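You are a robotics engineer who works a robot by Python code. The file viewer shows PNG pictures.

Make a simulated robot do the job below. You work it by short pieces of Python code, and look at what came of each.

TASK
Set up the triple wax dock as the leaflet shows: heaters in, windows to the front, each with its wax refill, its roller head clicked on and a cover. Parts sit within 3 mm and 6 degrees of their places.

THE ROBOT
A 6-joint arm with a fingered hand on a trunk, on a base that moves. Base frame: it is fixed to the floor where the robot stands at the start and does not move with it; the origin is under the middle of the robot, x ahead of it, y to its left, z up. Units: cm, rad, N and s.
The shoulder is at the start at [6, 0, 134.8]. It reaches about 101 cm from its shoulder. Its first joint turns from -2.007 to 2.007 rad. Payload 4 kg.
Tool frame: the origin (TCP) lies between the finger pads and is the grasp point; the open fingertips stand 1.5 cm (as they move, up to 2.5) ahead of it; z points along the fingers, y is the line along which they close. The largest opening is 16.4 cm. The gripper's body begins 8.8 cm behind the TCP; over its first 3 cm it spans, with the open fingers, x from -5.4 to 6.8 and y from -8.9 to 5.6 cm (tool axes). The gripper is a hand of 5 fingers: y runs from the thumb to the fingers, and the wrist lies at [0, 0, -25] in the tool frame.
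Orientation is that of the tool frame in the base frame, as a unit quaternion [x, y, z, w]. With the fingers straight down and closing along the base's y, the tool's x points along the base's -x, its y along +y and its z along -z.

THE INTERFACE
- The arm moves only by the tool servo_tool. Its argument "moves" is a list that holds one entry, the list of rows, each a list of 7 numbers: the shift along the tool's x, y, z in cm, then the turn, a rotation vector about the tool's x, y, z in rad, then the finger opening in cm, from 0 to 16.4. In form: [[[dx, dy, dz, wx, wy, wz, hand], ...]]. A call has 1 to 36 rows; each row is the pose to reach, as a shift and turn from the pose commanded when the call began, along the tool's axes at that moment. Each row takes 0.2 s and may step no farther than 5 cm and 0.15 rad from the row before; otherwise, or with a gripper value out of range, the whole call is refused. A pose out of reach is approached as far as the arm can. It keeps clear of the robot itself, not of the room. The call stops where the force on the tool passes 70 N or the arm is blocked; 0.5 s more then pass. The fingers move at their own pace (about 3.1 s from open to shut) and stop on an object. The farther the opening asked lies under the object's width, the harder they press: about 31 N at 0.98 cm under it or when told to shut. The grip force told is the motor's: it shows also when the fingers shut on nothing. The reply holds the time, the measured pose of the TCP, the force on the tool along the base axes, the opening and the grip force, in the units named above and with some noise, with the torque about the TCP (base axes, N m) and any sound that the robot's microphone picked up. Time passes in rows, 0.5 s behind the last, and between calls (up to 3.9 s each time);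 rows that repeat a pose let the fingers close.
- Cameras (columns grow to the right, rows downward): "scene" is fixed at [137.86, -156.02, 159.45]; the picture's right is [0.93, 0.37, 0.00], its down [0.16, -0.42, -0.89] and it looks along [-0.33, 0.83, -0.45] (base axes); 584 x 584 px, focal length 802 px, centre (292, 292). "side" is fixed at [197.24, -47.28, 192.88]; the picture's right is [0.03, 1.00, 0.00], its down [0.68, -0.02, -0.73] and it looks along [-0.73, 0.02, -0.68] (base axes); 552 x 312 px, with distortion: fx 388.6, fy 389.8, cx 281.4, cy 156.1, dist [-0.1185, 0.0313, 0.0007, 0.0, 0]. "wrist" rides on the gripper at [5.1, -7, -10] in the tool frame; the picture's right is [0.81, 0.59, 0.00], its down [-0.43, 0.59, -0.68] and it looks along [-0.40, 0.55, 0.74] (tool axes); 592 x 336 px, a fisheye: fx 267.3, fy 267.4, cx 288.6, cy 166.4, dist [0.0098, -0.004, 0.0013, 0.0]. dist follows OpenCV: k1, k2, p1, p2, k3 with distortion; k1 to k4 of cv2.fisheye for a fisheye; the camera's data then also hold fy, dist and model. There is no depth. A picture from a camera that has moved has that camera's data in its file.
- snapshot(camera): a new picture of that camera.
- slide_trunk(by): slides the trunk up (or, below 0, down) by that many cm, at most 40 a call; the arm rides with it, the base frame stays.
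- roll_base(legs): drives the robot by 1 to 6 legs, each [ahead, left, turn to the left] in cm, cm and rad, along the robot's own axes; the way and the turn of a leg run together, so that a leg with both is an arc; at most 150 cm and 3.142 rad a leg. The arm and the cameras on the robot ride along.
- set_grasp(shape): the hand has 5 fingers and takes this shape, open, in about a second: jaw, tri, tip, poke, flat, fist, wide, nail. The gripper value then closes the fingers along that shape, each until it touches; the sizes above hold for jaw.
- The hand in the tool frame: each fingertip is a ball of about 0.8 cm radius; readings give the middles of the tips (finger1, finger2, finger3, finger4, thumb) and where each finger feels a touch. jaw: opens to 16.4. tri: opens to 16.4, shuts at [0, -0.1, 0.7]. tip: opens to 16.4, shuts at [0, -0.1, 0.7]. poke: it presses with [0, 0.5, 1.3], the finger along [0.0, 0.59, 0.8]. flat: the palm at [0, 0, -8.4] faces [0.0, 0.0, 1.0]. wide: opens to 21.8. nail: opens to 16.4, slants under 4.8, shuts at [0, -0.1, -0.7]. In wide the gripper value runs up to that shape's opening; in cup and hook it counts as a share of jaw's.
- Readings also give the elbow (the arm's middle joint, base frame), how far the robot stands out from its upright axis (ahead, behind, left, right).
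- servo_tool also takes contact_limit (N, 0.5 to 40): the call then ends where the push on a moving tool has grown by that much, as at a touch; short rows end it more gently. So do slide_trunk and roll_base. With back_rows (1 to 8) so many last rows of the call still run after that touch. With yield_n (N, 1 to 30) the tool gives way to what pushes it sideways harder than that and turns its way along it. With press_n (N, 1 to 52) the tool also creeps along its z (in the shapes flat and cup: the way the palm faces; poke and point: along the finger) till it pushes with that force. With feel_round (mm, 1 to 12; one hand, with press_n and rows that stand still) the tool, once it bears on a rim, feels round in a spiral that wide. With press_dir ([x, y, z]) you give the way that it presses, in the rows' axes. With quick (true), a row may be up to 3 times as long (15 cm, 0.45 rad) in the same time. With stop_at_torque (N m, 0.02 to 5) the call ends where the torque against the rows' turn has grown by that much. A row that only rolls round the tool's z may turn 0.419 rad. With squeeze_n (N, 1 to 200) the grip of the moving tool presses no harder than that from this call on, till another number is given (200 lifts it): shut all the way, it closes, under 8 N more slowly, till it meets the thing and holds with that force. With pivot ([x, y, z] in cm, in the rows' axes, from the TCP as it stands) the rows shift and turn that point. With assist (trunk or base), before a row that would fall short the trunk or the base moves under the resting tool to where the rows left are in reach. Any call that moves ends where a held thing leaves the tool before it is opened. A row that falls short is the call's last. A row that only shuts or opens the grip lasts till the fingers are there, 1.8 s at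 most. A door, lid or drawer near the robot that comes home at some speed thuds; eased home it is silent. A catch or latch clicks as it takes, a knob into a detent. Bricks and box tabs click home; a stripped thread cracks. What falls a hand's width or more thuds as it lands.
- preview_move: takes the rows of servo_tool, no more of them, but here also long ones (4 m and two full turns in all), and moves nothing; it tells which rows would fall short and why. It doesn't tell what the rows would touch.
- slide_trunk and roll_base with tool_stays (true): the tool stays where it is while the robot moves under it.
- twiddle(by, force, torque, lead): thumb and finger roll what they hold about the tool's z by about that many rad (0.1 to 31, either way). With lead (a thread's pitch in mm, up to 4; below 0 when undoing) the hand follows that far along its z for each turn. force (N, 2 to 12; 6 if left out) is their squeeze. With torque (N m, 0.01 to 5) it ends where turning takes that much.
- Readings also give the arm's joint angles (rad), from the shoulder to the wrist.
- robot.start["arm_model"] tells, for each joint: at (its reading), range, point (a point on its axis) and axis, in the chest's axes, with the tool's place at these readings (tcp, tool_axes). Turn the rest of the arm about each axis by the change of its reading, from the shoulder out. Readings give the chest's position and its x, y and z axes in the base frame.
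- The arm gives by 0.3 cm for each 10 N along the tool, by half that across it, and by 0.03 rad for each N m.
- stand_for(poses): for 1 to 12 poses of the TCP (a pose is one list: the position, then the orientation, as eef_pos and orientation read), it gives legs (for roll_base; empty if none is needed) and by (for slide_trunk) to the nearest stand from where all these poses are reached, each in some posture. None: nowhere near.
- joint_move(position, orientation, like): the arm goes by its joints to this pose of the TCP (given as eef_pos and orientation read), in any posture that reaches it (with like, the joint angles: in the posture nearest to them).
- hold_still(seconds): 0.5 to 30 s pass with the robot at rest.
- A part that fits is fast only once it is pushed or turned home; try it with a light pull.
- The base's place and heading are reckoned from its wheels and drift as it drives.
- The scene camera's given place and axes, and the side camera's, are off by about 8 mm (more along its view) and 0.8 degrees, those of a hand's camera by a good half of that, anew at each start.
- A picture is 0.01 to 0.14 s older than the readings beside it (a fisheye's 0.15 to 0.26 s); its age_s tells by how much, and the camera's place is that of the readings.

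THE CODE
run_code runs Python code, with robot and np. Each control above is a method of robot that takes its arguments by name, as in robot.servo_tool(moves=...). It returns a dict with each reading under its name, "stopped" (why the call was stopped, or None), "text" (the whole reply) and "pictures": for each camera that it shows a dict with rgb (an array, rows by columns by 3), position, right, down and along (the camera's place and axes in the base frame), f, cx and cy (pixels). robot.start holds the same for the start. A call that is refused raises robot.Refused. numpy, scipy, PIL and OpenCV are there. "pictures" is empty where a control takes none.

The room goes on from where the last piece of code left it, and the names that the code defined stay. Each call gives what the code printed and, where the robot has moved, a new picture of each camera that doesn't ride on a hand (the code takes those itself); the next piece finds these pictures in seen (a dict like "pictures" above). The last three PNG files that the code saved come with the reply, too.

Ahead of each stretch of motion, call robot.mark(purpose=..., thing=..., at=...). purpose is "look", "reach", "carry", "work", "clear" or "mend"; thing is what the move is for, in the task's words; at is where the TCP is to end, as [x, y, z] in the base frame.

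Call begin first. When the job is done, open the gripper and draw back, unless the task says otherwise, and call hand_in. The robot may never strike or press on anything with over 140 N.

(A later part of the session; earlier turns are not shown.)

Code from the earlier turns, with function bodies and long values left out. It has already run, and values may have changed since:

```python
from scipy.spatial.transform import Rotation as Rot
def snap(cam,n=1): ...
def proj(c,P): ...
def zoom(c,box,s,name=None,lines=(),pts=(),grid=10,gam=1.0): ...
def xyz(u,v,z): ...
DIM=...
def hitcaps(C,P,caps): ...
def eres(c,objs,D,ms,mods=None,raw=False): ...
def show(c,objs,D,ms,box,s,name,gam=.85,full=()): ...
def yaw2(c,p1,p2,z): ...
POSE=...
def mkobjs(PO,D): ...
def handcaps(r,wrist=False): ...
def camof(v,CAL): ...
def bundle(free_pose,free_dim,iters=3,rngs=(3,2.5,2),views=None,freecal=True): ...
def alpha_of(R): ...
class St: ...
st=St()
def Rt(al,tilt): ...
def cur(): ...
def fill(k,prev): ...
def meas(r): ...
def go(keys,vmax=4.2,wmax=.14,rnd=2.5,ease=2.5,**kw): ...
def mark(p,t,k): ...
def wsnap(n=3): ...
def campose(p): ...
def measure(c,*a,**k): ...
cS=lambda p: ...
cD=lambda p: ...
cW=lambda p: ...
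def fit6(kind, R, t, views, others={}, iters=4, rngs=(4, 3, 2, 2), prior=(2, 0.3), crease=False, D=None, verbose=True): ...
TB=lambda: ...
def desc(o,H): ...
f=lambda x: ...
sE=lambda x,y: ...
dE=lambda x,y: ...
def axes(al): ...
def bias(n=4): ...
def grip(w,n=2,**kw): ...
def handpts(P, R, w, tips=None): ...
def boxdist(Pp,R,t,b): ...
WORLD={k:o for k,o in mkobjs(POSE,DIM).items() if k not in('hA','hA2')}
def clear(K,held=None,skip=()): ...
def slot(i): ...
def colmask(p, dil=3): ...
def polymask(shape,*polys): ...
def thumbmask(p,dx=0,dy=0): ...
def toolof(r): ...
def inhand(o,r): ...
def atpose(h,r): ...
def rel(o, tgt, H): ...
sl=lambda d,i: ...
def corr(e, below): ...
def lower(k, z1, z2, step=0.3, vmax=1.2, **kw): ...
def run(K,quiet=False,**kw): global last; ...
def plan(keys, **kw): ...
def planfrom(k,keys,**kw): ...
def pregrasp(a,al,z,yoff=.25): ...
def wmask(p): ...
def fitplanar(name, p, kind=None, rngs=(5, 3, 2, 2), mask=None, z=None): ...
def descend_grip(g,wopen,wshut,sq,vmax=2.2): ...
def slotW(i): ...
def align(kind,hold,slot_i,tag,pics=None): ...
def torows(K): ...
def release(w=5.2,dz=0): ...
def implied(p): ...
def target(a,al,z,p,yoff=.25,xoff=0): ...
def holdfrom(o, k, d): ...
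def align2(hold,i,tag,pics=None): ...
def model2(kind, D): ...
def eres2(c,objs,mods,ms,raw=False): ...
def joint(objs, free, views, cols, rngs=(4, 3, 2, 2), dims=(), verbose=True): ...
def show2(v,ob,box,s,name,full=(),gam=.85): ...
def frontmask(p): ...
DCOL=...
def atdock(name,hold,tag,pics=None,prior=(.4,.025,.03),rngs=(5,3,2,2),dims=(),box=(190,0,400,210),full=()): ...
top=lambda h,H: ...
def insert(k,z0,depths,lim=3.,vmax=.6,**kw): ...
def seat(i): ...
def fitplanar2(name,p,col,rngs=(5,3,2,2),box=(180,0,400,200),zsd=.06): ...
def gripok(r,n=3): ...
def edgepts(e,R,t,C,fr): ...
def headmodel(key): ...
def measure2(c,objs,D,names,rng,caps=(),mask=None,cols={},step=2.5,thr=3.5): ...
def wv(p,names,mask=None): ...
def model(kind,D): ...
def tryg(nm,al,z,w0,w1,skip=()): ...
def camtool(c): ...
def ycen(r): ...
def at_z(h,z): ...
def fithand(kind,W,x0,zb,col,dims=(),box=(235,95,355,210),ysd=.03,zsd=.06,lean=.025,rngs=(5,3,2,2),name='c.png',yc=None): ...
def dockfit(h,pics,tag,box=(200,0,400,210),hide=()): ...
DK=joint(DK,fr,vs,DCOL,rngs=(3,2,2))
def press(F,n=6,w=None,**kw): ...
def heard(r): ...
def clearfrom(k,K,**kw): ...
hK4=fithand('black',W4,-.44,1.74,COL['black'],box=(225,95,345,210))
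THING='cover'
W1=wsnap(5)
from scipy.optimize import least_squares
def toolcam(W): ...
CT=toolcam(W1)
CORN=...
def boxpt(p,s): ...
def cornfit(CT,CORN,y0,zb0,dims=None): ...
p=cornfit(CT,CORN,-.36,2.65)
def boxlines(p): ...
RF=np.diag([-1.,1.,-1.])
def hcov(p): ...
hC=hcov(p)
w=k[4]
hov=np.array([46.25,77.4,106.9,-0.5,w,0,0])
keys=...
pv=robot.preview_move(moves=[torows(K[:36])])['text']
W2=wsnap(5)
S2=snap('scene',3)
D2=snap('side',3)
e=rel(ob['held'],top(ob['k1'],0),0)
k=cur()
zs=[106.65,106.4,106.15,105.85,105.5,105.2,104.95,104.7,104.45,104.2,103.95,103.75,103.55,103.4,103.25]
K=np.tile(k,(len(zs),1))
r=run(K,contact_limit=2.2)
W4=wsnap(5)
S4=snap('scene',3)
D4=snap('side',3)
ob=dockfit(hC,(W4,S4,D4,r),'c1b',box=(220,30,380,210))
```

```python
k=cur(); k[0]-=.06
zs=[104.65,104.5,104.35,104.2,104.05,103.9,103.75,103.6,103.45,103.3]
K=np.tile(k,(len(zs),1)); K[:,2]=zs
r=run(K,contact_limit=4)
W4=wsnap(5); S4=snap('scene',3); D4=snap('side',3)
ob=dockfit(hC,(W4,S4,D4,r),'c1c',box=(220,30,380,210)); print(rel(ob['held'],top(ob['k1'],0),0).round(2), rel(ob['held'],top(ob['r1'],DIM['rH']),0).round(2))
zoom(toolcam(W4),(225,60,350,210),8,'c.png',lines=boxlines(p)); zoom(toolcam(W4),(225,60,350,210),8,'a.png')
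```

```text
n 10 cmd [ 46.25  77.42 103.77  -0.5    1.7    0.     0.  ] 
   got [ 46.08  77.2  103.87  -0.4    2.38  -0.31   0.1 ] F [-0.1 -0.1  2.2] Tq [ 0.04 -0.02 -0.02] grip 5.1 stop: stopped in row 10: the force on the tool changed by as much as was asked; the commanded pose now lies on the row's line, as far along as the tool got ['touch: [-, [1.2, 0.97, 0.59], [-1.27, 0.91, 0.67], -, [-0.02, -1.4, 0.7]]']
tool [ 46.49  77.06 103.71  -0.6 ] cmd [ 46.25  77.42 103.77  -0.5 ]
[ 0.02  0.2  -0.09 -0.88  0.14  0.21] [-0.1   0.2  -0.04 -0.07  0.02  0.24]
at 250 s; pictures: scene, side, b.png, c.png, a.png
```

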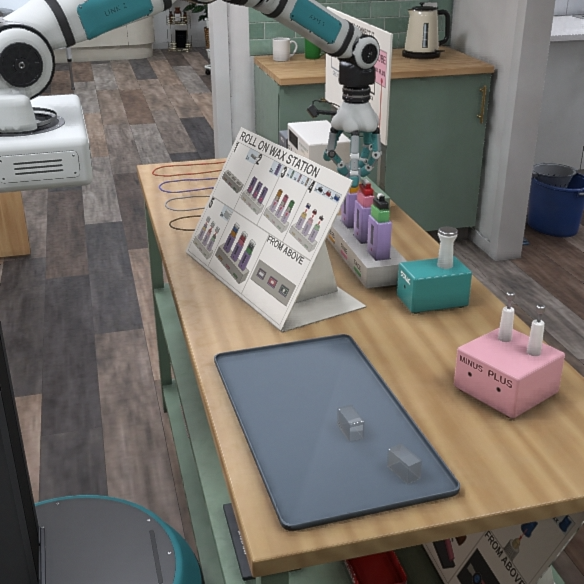

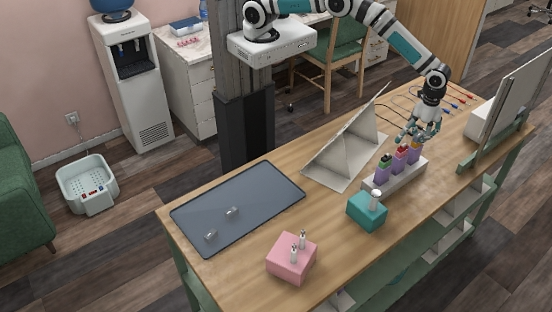

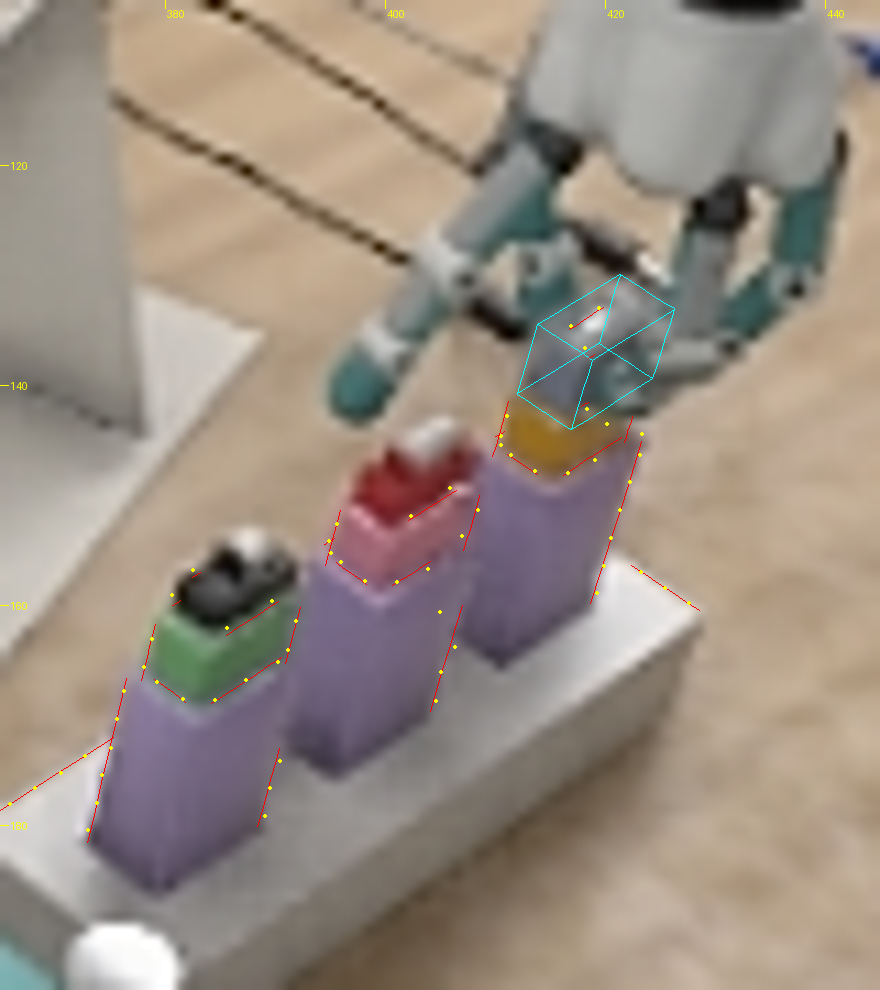

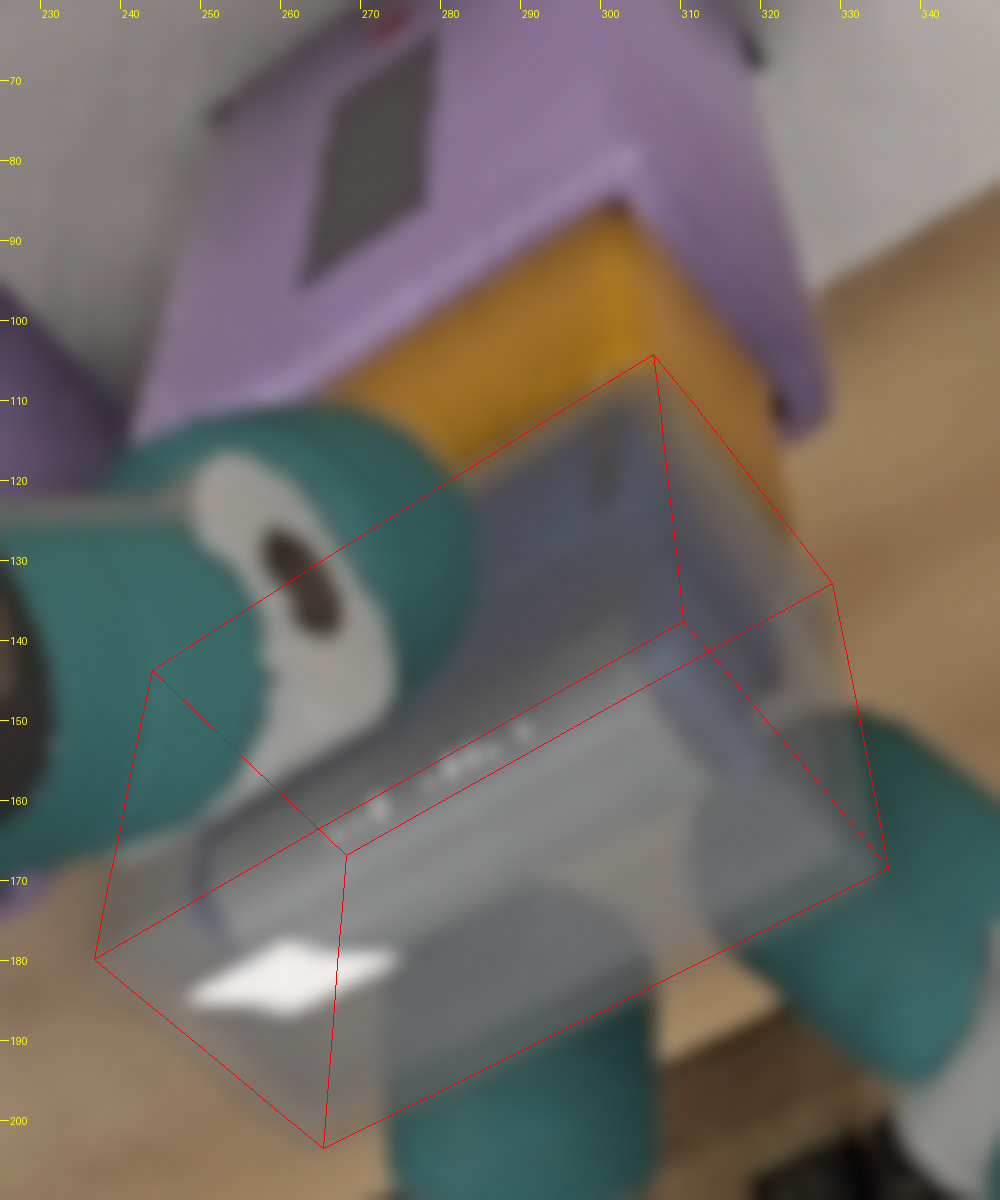

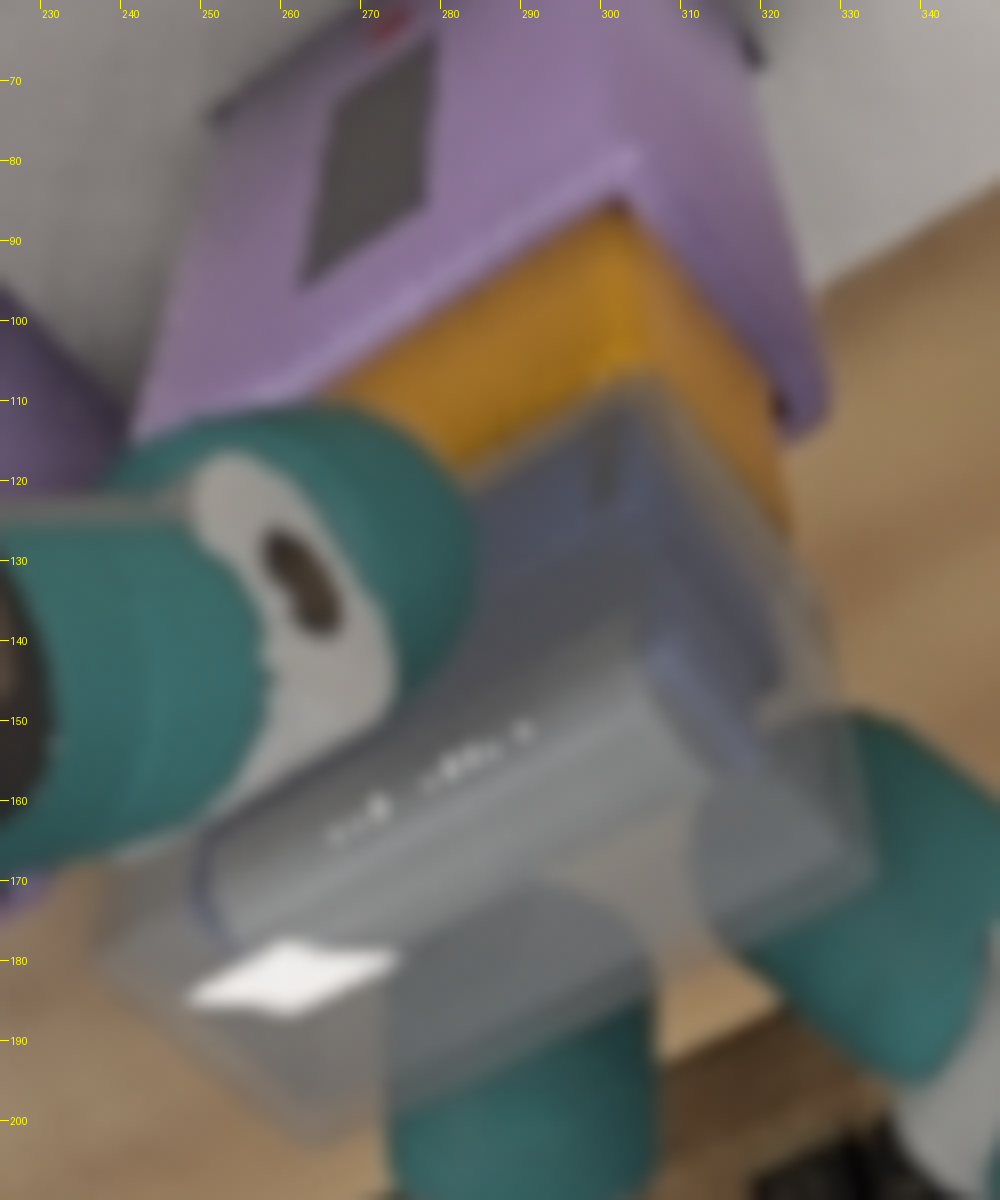

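```python
k=cur(); k1=k.copy(); k1[2]+=.1; k1[0]+=.04; k1[1]-=.14
mark('work',THING,k1)
r=run([k1,k1])
r=press(8,4,squeeze_n=6)
W4=wsnap(5); S4=snap('scene',3); D4=snap('side',3)
ob=dockfit(hC,(W4,S4,D4,r),'c1d',box=(220,30,380,210)); print(rel(ob['held'],top(ob['k1'],0),0).round(2), rel(ob['held'],top(ob['r1'],DIM['rH']),0).round(2))
zoom(toolcam(W4),(225,60,350,210),8,'c.png',lines=boxlines(p)); zoom(toolcam(W4),(225,60,350,210),8,'a.png')
```

```text
n 2 cmd [ 46.29  77.28 103.87  -0.5    1.7    0.     0.  ] 
   got [ 46.31  77.11 103.85  -0.4    2.38  -0.21   0.15] F [-0.5  0.2  0.3] Tq [ 0.    0.02 -0.02] grip 5.5 stop: None ['touch: [-, [1.22, 1.02, 0.62], [-1.17, 0.95, 0.73], -, [0.0, -1.38, 0.7]]']
n 4 cmd [ 46.29  77.28 103.39  -0.5    1.7    0.     0.  ] 
   got [ 46.27  77.23 103.73  -0.55   2.43  -0.15   0.31] F [-0.4  0.2  8.1] Tq [-0.02 -0.02 -0.03] grip 5.3 stop: None ['mean force: [-0.41, 0.01, 5.53]', 'touch: [-, [1.21, 1.0, 0.57], [-1.09, 0.99, 0.72], -, [0.02, -1.35, 0.51]]']
['force: [-0.1, 0.4, 8.1]', 'mean force: [-0.41, 0.01, 5.53]', 'width: 2.43', 'finger_force: 5.3', 'fingertips: [[8.95, -2.88, 0.46], [1.18, 1.63, 0.5], [-1.07, 1.58, 0.66], [-8.99, -2.82, 0.57], [-0.01, -1.94, 0.71]]', 'touch: [-, [1.21, 1.0, 0.57], [-1.09, 0.99, 0.72], -, [0.02, -1.35, 0.51]]']
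tool [ 46.63  76.93 103.62  -0.61] cmd [ 46.29  77.28 103.39  -0.5 ]
[ 0.24  0.09 -0.18 -0.51  0.2   0.  ] [-0.    0.09 -0.13 -0.06  0.02  0.06]
at 252 s; pictures: scene, side, b.png, c.png, a.png
```

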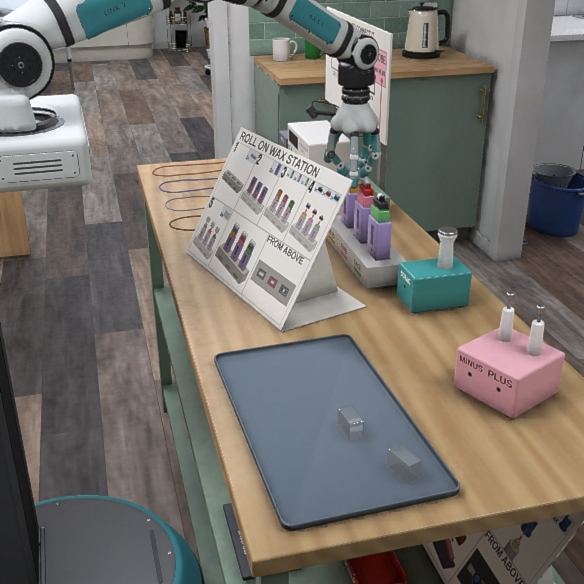

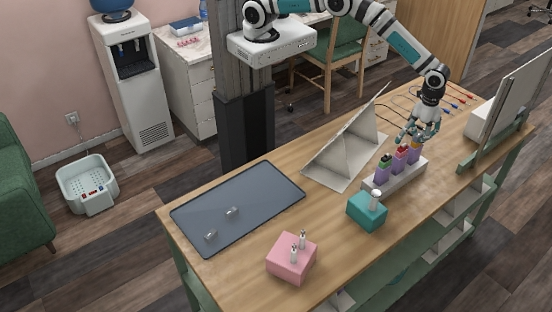

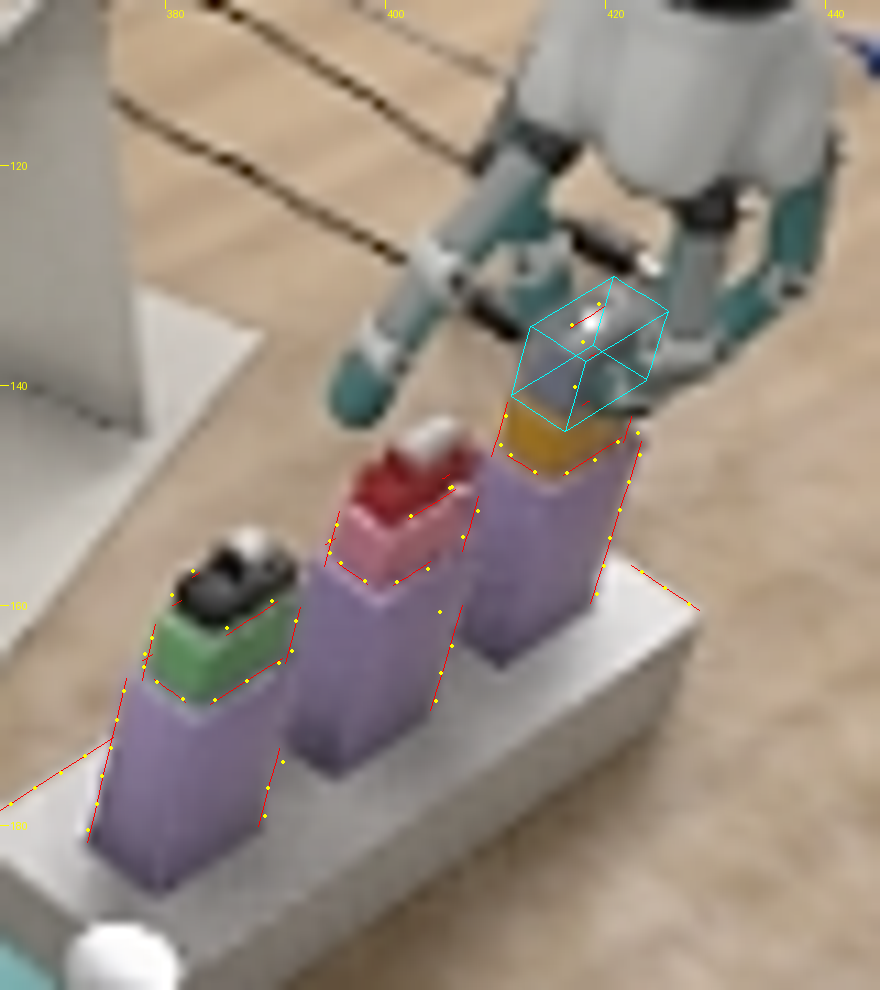

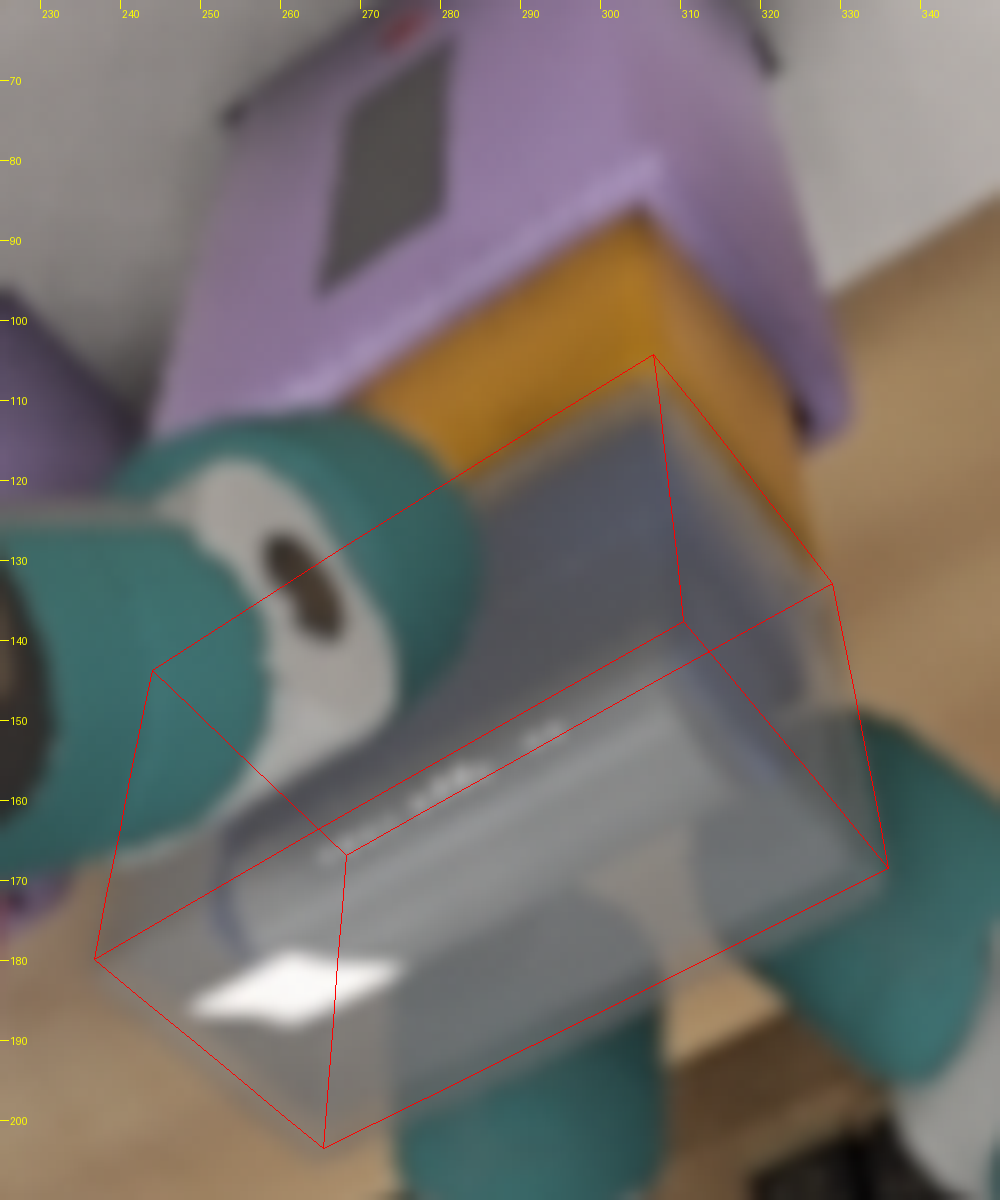

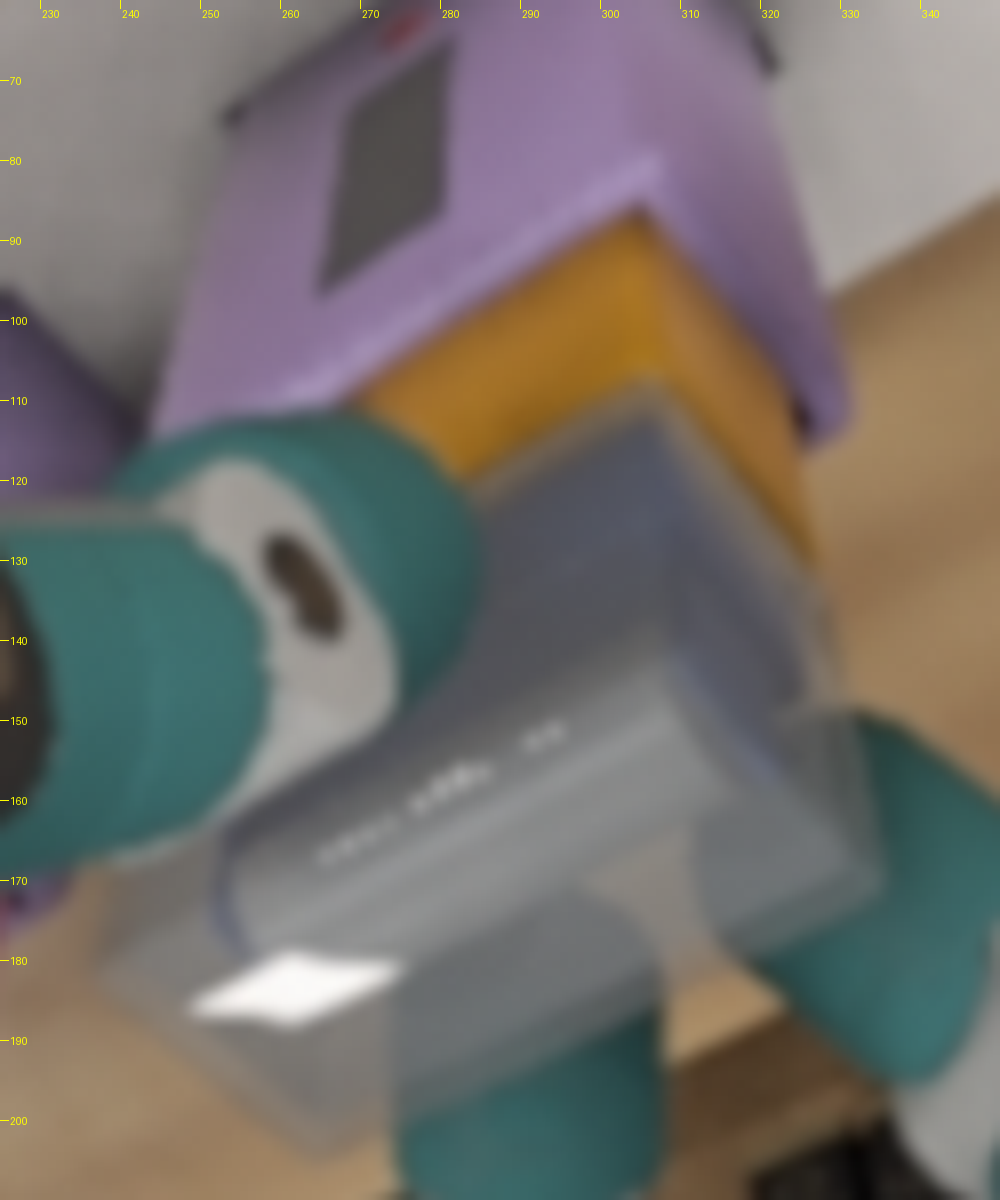

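```python
r=press(15,4,w=1.3,squeeze_n=10)
W4=wsnap(5); zoom(toolcam(W4),(225,60,350,210),7,'c.png')
S=snap('scene',8); zoom(cS(S),(185,125,355,330),6,'a.png',grid=0)
```

```text
n 4 cmd [ 46.29  77.28 103.16  -0.5    1.3    0.     0.  ] 
   got [ 46.21  77.14 103.65  -0.55   2.49  -0.05   0.36] F [ 0.4 -1.3 13.1] Tq [-0.04  0.02 -0.04] grip 9.8 stop: None ['mean force: [-0.61, -0.42, 14.19]', 'touch: [-, [1.24, 1.06, 0.69], [-1.04, 0.97, 0.56], -, [0.06, -1.41, 0.55]]']
['force: [-0.8, -1.1, 13.1]', 'mean force: [-0.61, -0.42, 14.19]', 'width: 2.49', 'finger_force: 9.8', 'fingertips: [[8.85, -2.92, 0.49], [1.17, 1.44, 0.6], [-1.09, 1.53, 0.63], [-8.9, -2.91, 0.49], [-0.01, -1.94, 0.71]]', 'touch: [-, [1.24, 1.06, 0.69], [-1.04, 0.97, 0.56], -, [0.06, -1.41, 0.55]]']
at 253 s; pictures: scene, side, c.png, a.png
```

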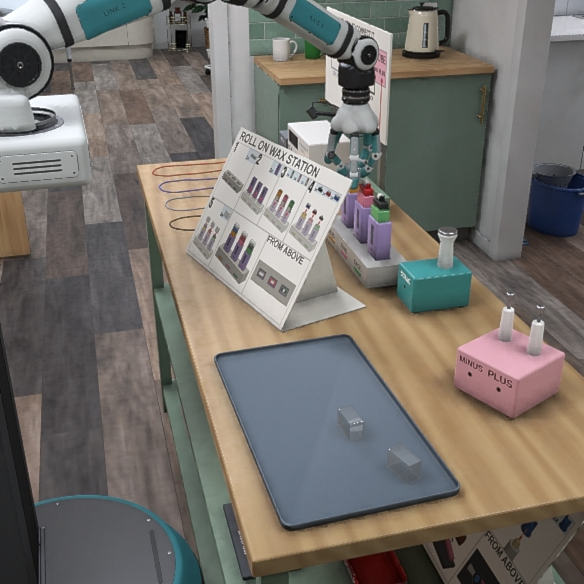

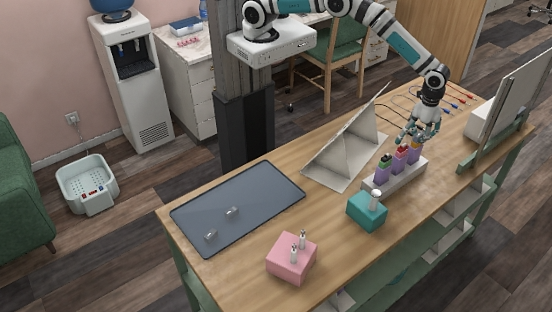

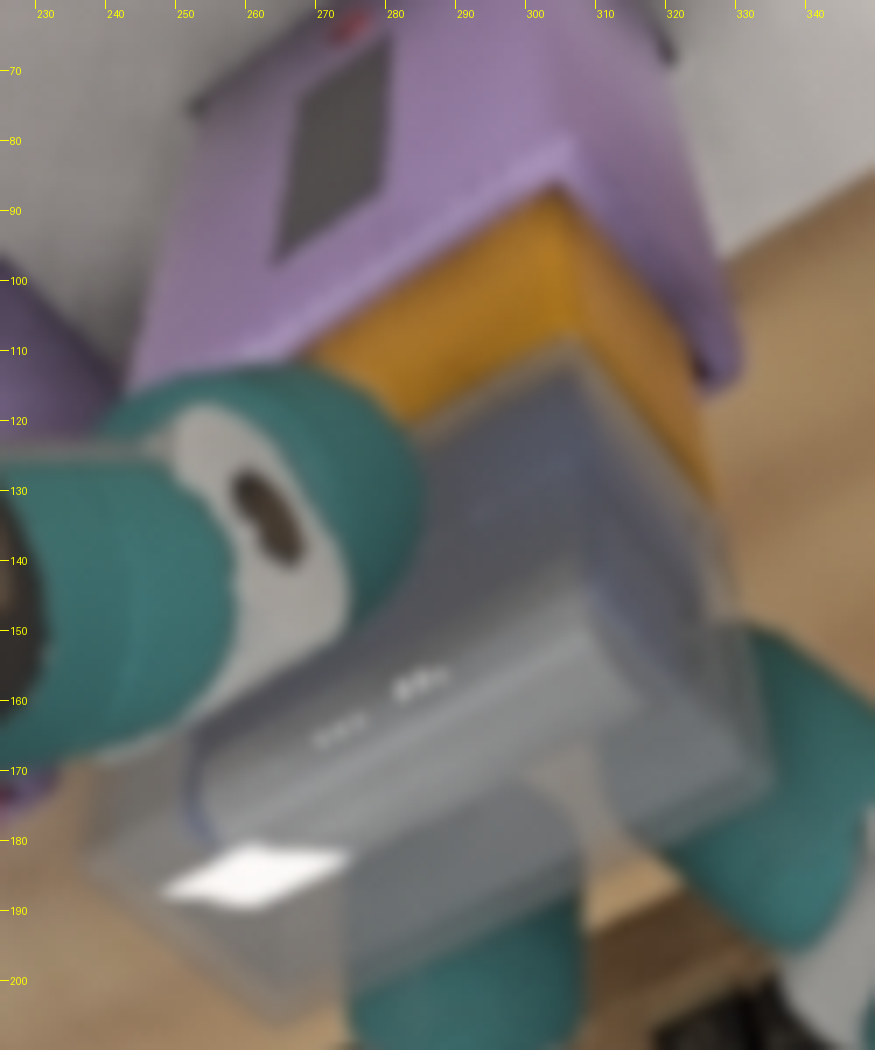

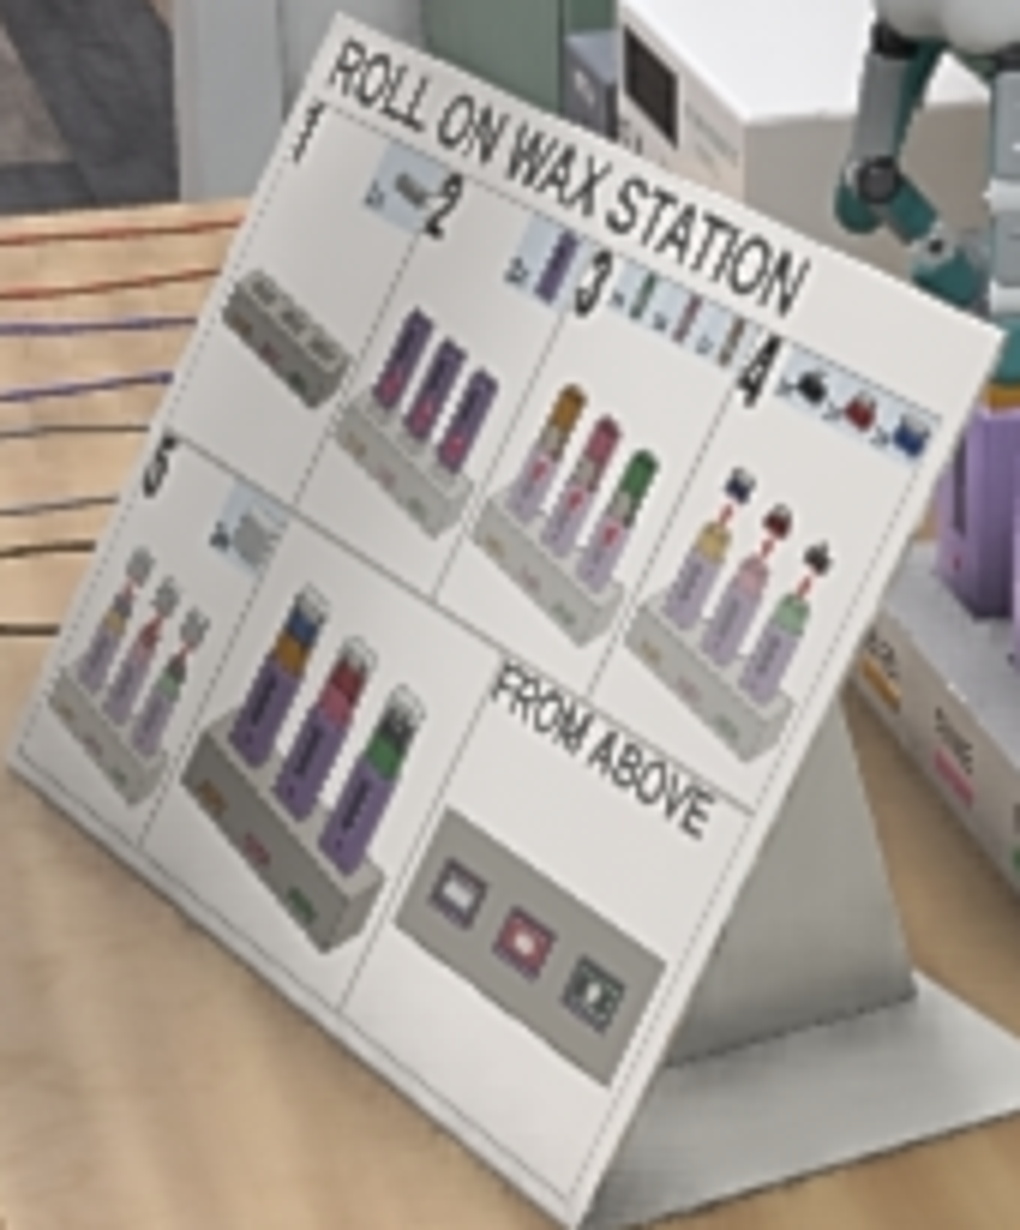

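```python
k=cur(); st.P=xyz(k[0],k[1],k[2]-.35); k=cur(); ka=k.copy(); ka[2]+=.75; kb=ka.copy(); kb[4]=4.0
for Dd in (WORLD,DK):
    o=top(Dd['r1'],DIM['rH']); Dd['c1']=('cover',o[1],o[2])
g=pregrasp(POSE['cov3'],6.2,95.5,.17); g[1]+=.15
keys=[[k[0],k[1],110.5,-.5,4,0,0],[56,77.3,114.5,0,4,0,0],[70,77.3,116,0,4.0,0,0],[88,75,116,2,4.0,0,0],[109,59,107,6,4.0,0,0],[g[0],g[1],99.5,6.2,4.0,0,0],np.r_[g,4.0,0,0]]
K=planfrom(kb,keys); print(len(K)); clearfrom(kb,K,skip=('k1','r1','h1','c1'))
mark('clear',THING,(k[0],k[1],110))
r=run([ka,ka,kb],squeeze_n=5); print(r['fingertips'],r.get('touch'))
assert r['width']>3.6
Wr=wsnap(4); zoom(toolcam(Wr),(225,60,350,210),7,'c.png')
pv=robot.preview_move(moves=[torows(K)])['text']; print(pv.split('\n')[0]); assert pv.startswith('every')
mark('reach',THING,(g[0],g[1],88.8))
r=run(np.vstack([K,K[-1],K[-1]]))
W=wsnap(5)
a=fitplanar2('cov3',W,None,box=(200,20,380,180)); print(a)
print('implied-cmd',(meas(implied(W))-cur())[:4].round(2),'meas-cmd',(meas(r)-cur())[:4].round(2))
S=snap('scene',5); zoom(cS(S),(325,155,405,275),8,'b.png')
```

```text
25
clearance {('hand', 'r2'): (2.8, [46.0, 77.0, 104.0]), ('hand', 'r2+'): (2.6, [46.0, 77.0, 104.0]), ('hand', 'k2'): (2.0, [46.0, 77.0, 104.0]), ('hand', 'k2+'): (1.7, [46.0, 77.0, 104.0])}
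n 3 cmd [ 46.29  77.28 103.56  -0.5    4.     0.     0.  ] 
   got [ 46.4   77.09 103.69  -0.55   4.14  -0.26   0.26] F [ 0.   0.4 -0.8] Tq [-0.01 -0.02  0.02] grip 0.0 stop: None ['mean force: [-0.19, 0.47, 1.27]']
[[11.14, -3.57, -0.93], [1.55, 2.2, 0.69], [-1.61, 2.26, 0.64], [-10.98, -3.7, -0.85], [0.03, -2.74, 0.58]] None
every row is in reach
n 27 cmd [114.39  54.4   95.5    6.2    4.     0.     0.  ] 
   got [114.33  54.27  95.57   6.06   4.14  -0.3   -0.17] F [ 0.7 -0.6  0.1] Tq [ 0.04  0.02 -0.01] grip 0.1 stop: None ['mean force: [-0.16, 0.04, -0.03]']
res [(61, 0.54)]
  cov3 bottom [114.52  53.96  86.14]   yaw 8.04 lean(u,v) [ 0.   -0.01] sd [0.02 0.03 0.06] [0.  0.  0.6]
shift [ 0.05 -0.   -0.03]
[114.522  53.957   8.036  86.143]
implied-cmd [-0.13 -0.22  0.11 -0.09] meas-cmd [-0.06 -0.13  0.07 -0.14]
at 261 s; pictures: scene, side, c.png, a.png, b.png
```

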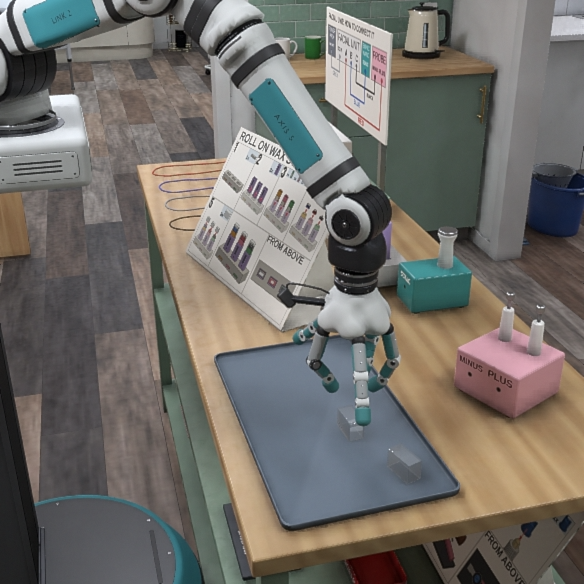

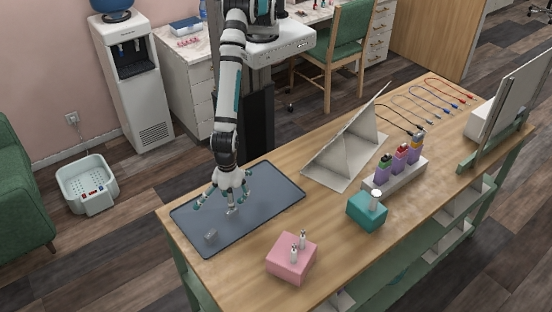

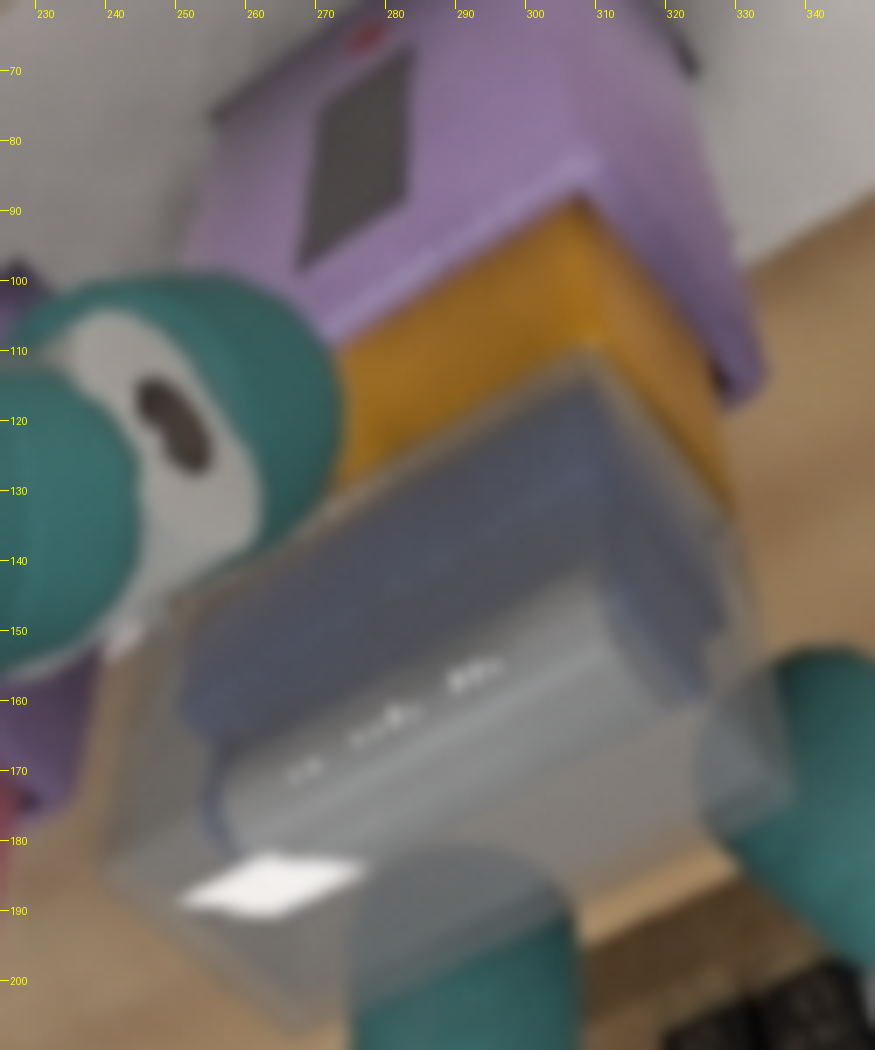

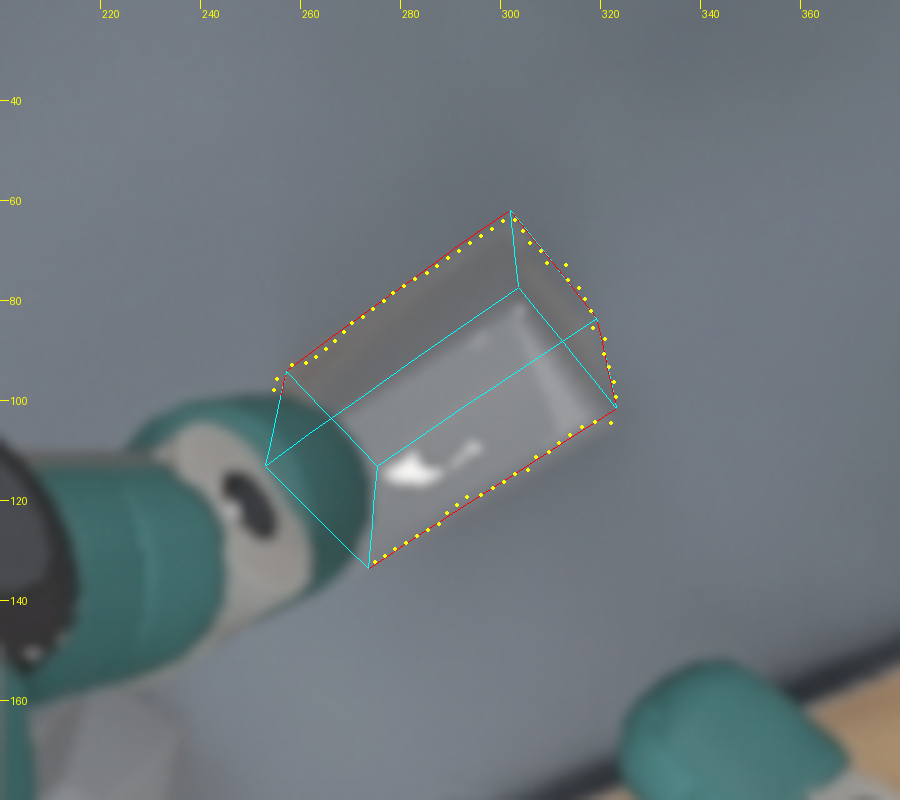

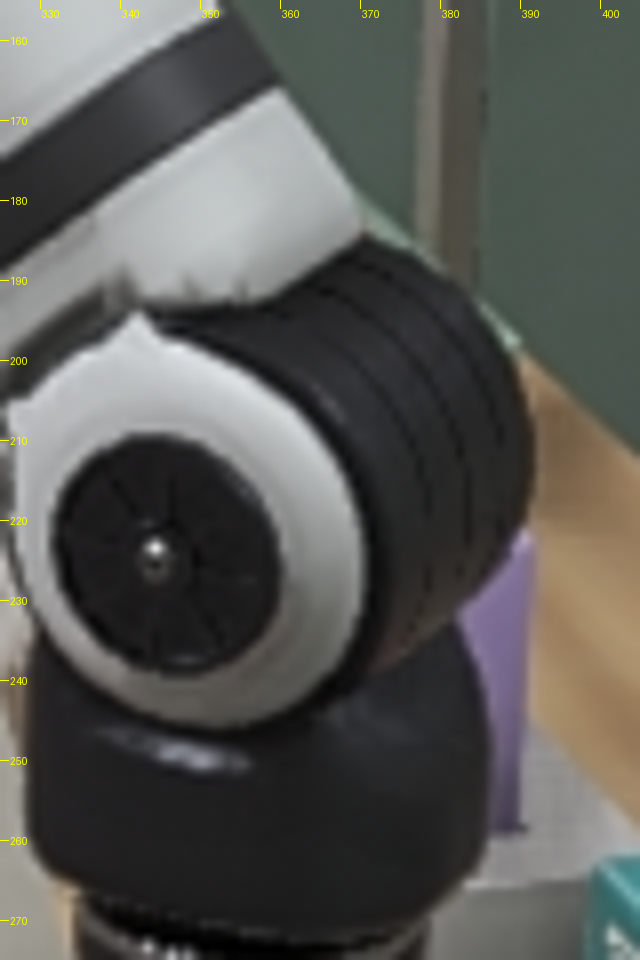

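```python
g,d=target(a,7.3,88.9,W,yoff=.2,xoff=-.05); print(g)
clear(np.array([np.r_[g,4,0,0]]),skip=('cov3',))
mark('reach',THING,g)
r=descend_grip(g,4.0,1.7,5)
print(gripok(r), r['fingertips'], r.get('touch'))
W1=wsnap(6); print(ycen(W1['read']))
zoom(toolcam(W1),(230,95,345,210),9,'a.png',lines=boxlines(p)); zoom(toolcam(W1),(230,95,345,210),10,'b.png',gam=1.2)
```

```text
implied-cmd [-0.13 -0.22  0.11 -0.09 -4.   -0.28 -0.12]
[114.681  54.386  88.788   7.386]
clearance {('hand', 'cov2'): (3.4, [115.0, 54.0, 89.0])}
n 9 cmd [114.68  54.39  88.79   7.39   1.7    0.     0.  ] 
   got [114.63  54.16  88.84   7.4    2.47   0.     0.  ] F [-0.4 -0.1 -0.1] Tq [-0.01 -0.01  0.01] grip 5.0 stop: None ['mean force: [-0.05, 0.03, -0.1]', 'touch: [-, [1.13, 0.93, 0.55], [-1.09, 1.02, 0.61], -, [-0.02, -1.43, 0.6]]']
True [[10.21, -3.29, -0.11], [1.03, 1.58, 0.59], [-1.08, 1.64, 0.54], [-10.11, -3.33, -0.14], [0.05, -2.0, 0.63]] [None, [1.13, 0.93, 0.55], [-1.09, 1.02, 0.61], None, [-0.02, -1.43, 0.6]]
(np.float64(-0.19500000000000006), -0.22749999999999992, np.float64(3.61))
at 264 s; pictures: scene, side, a.png, b.png
```

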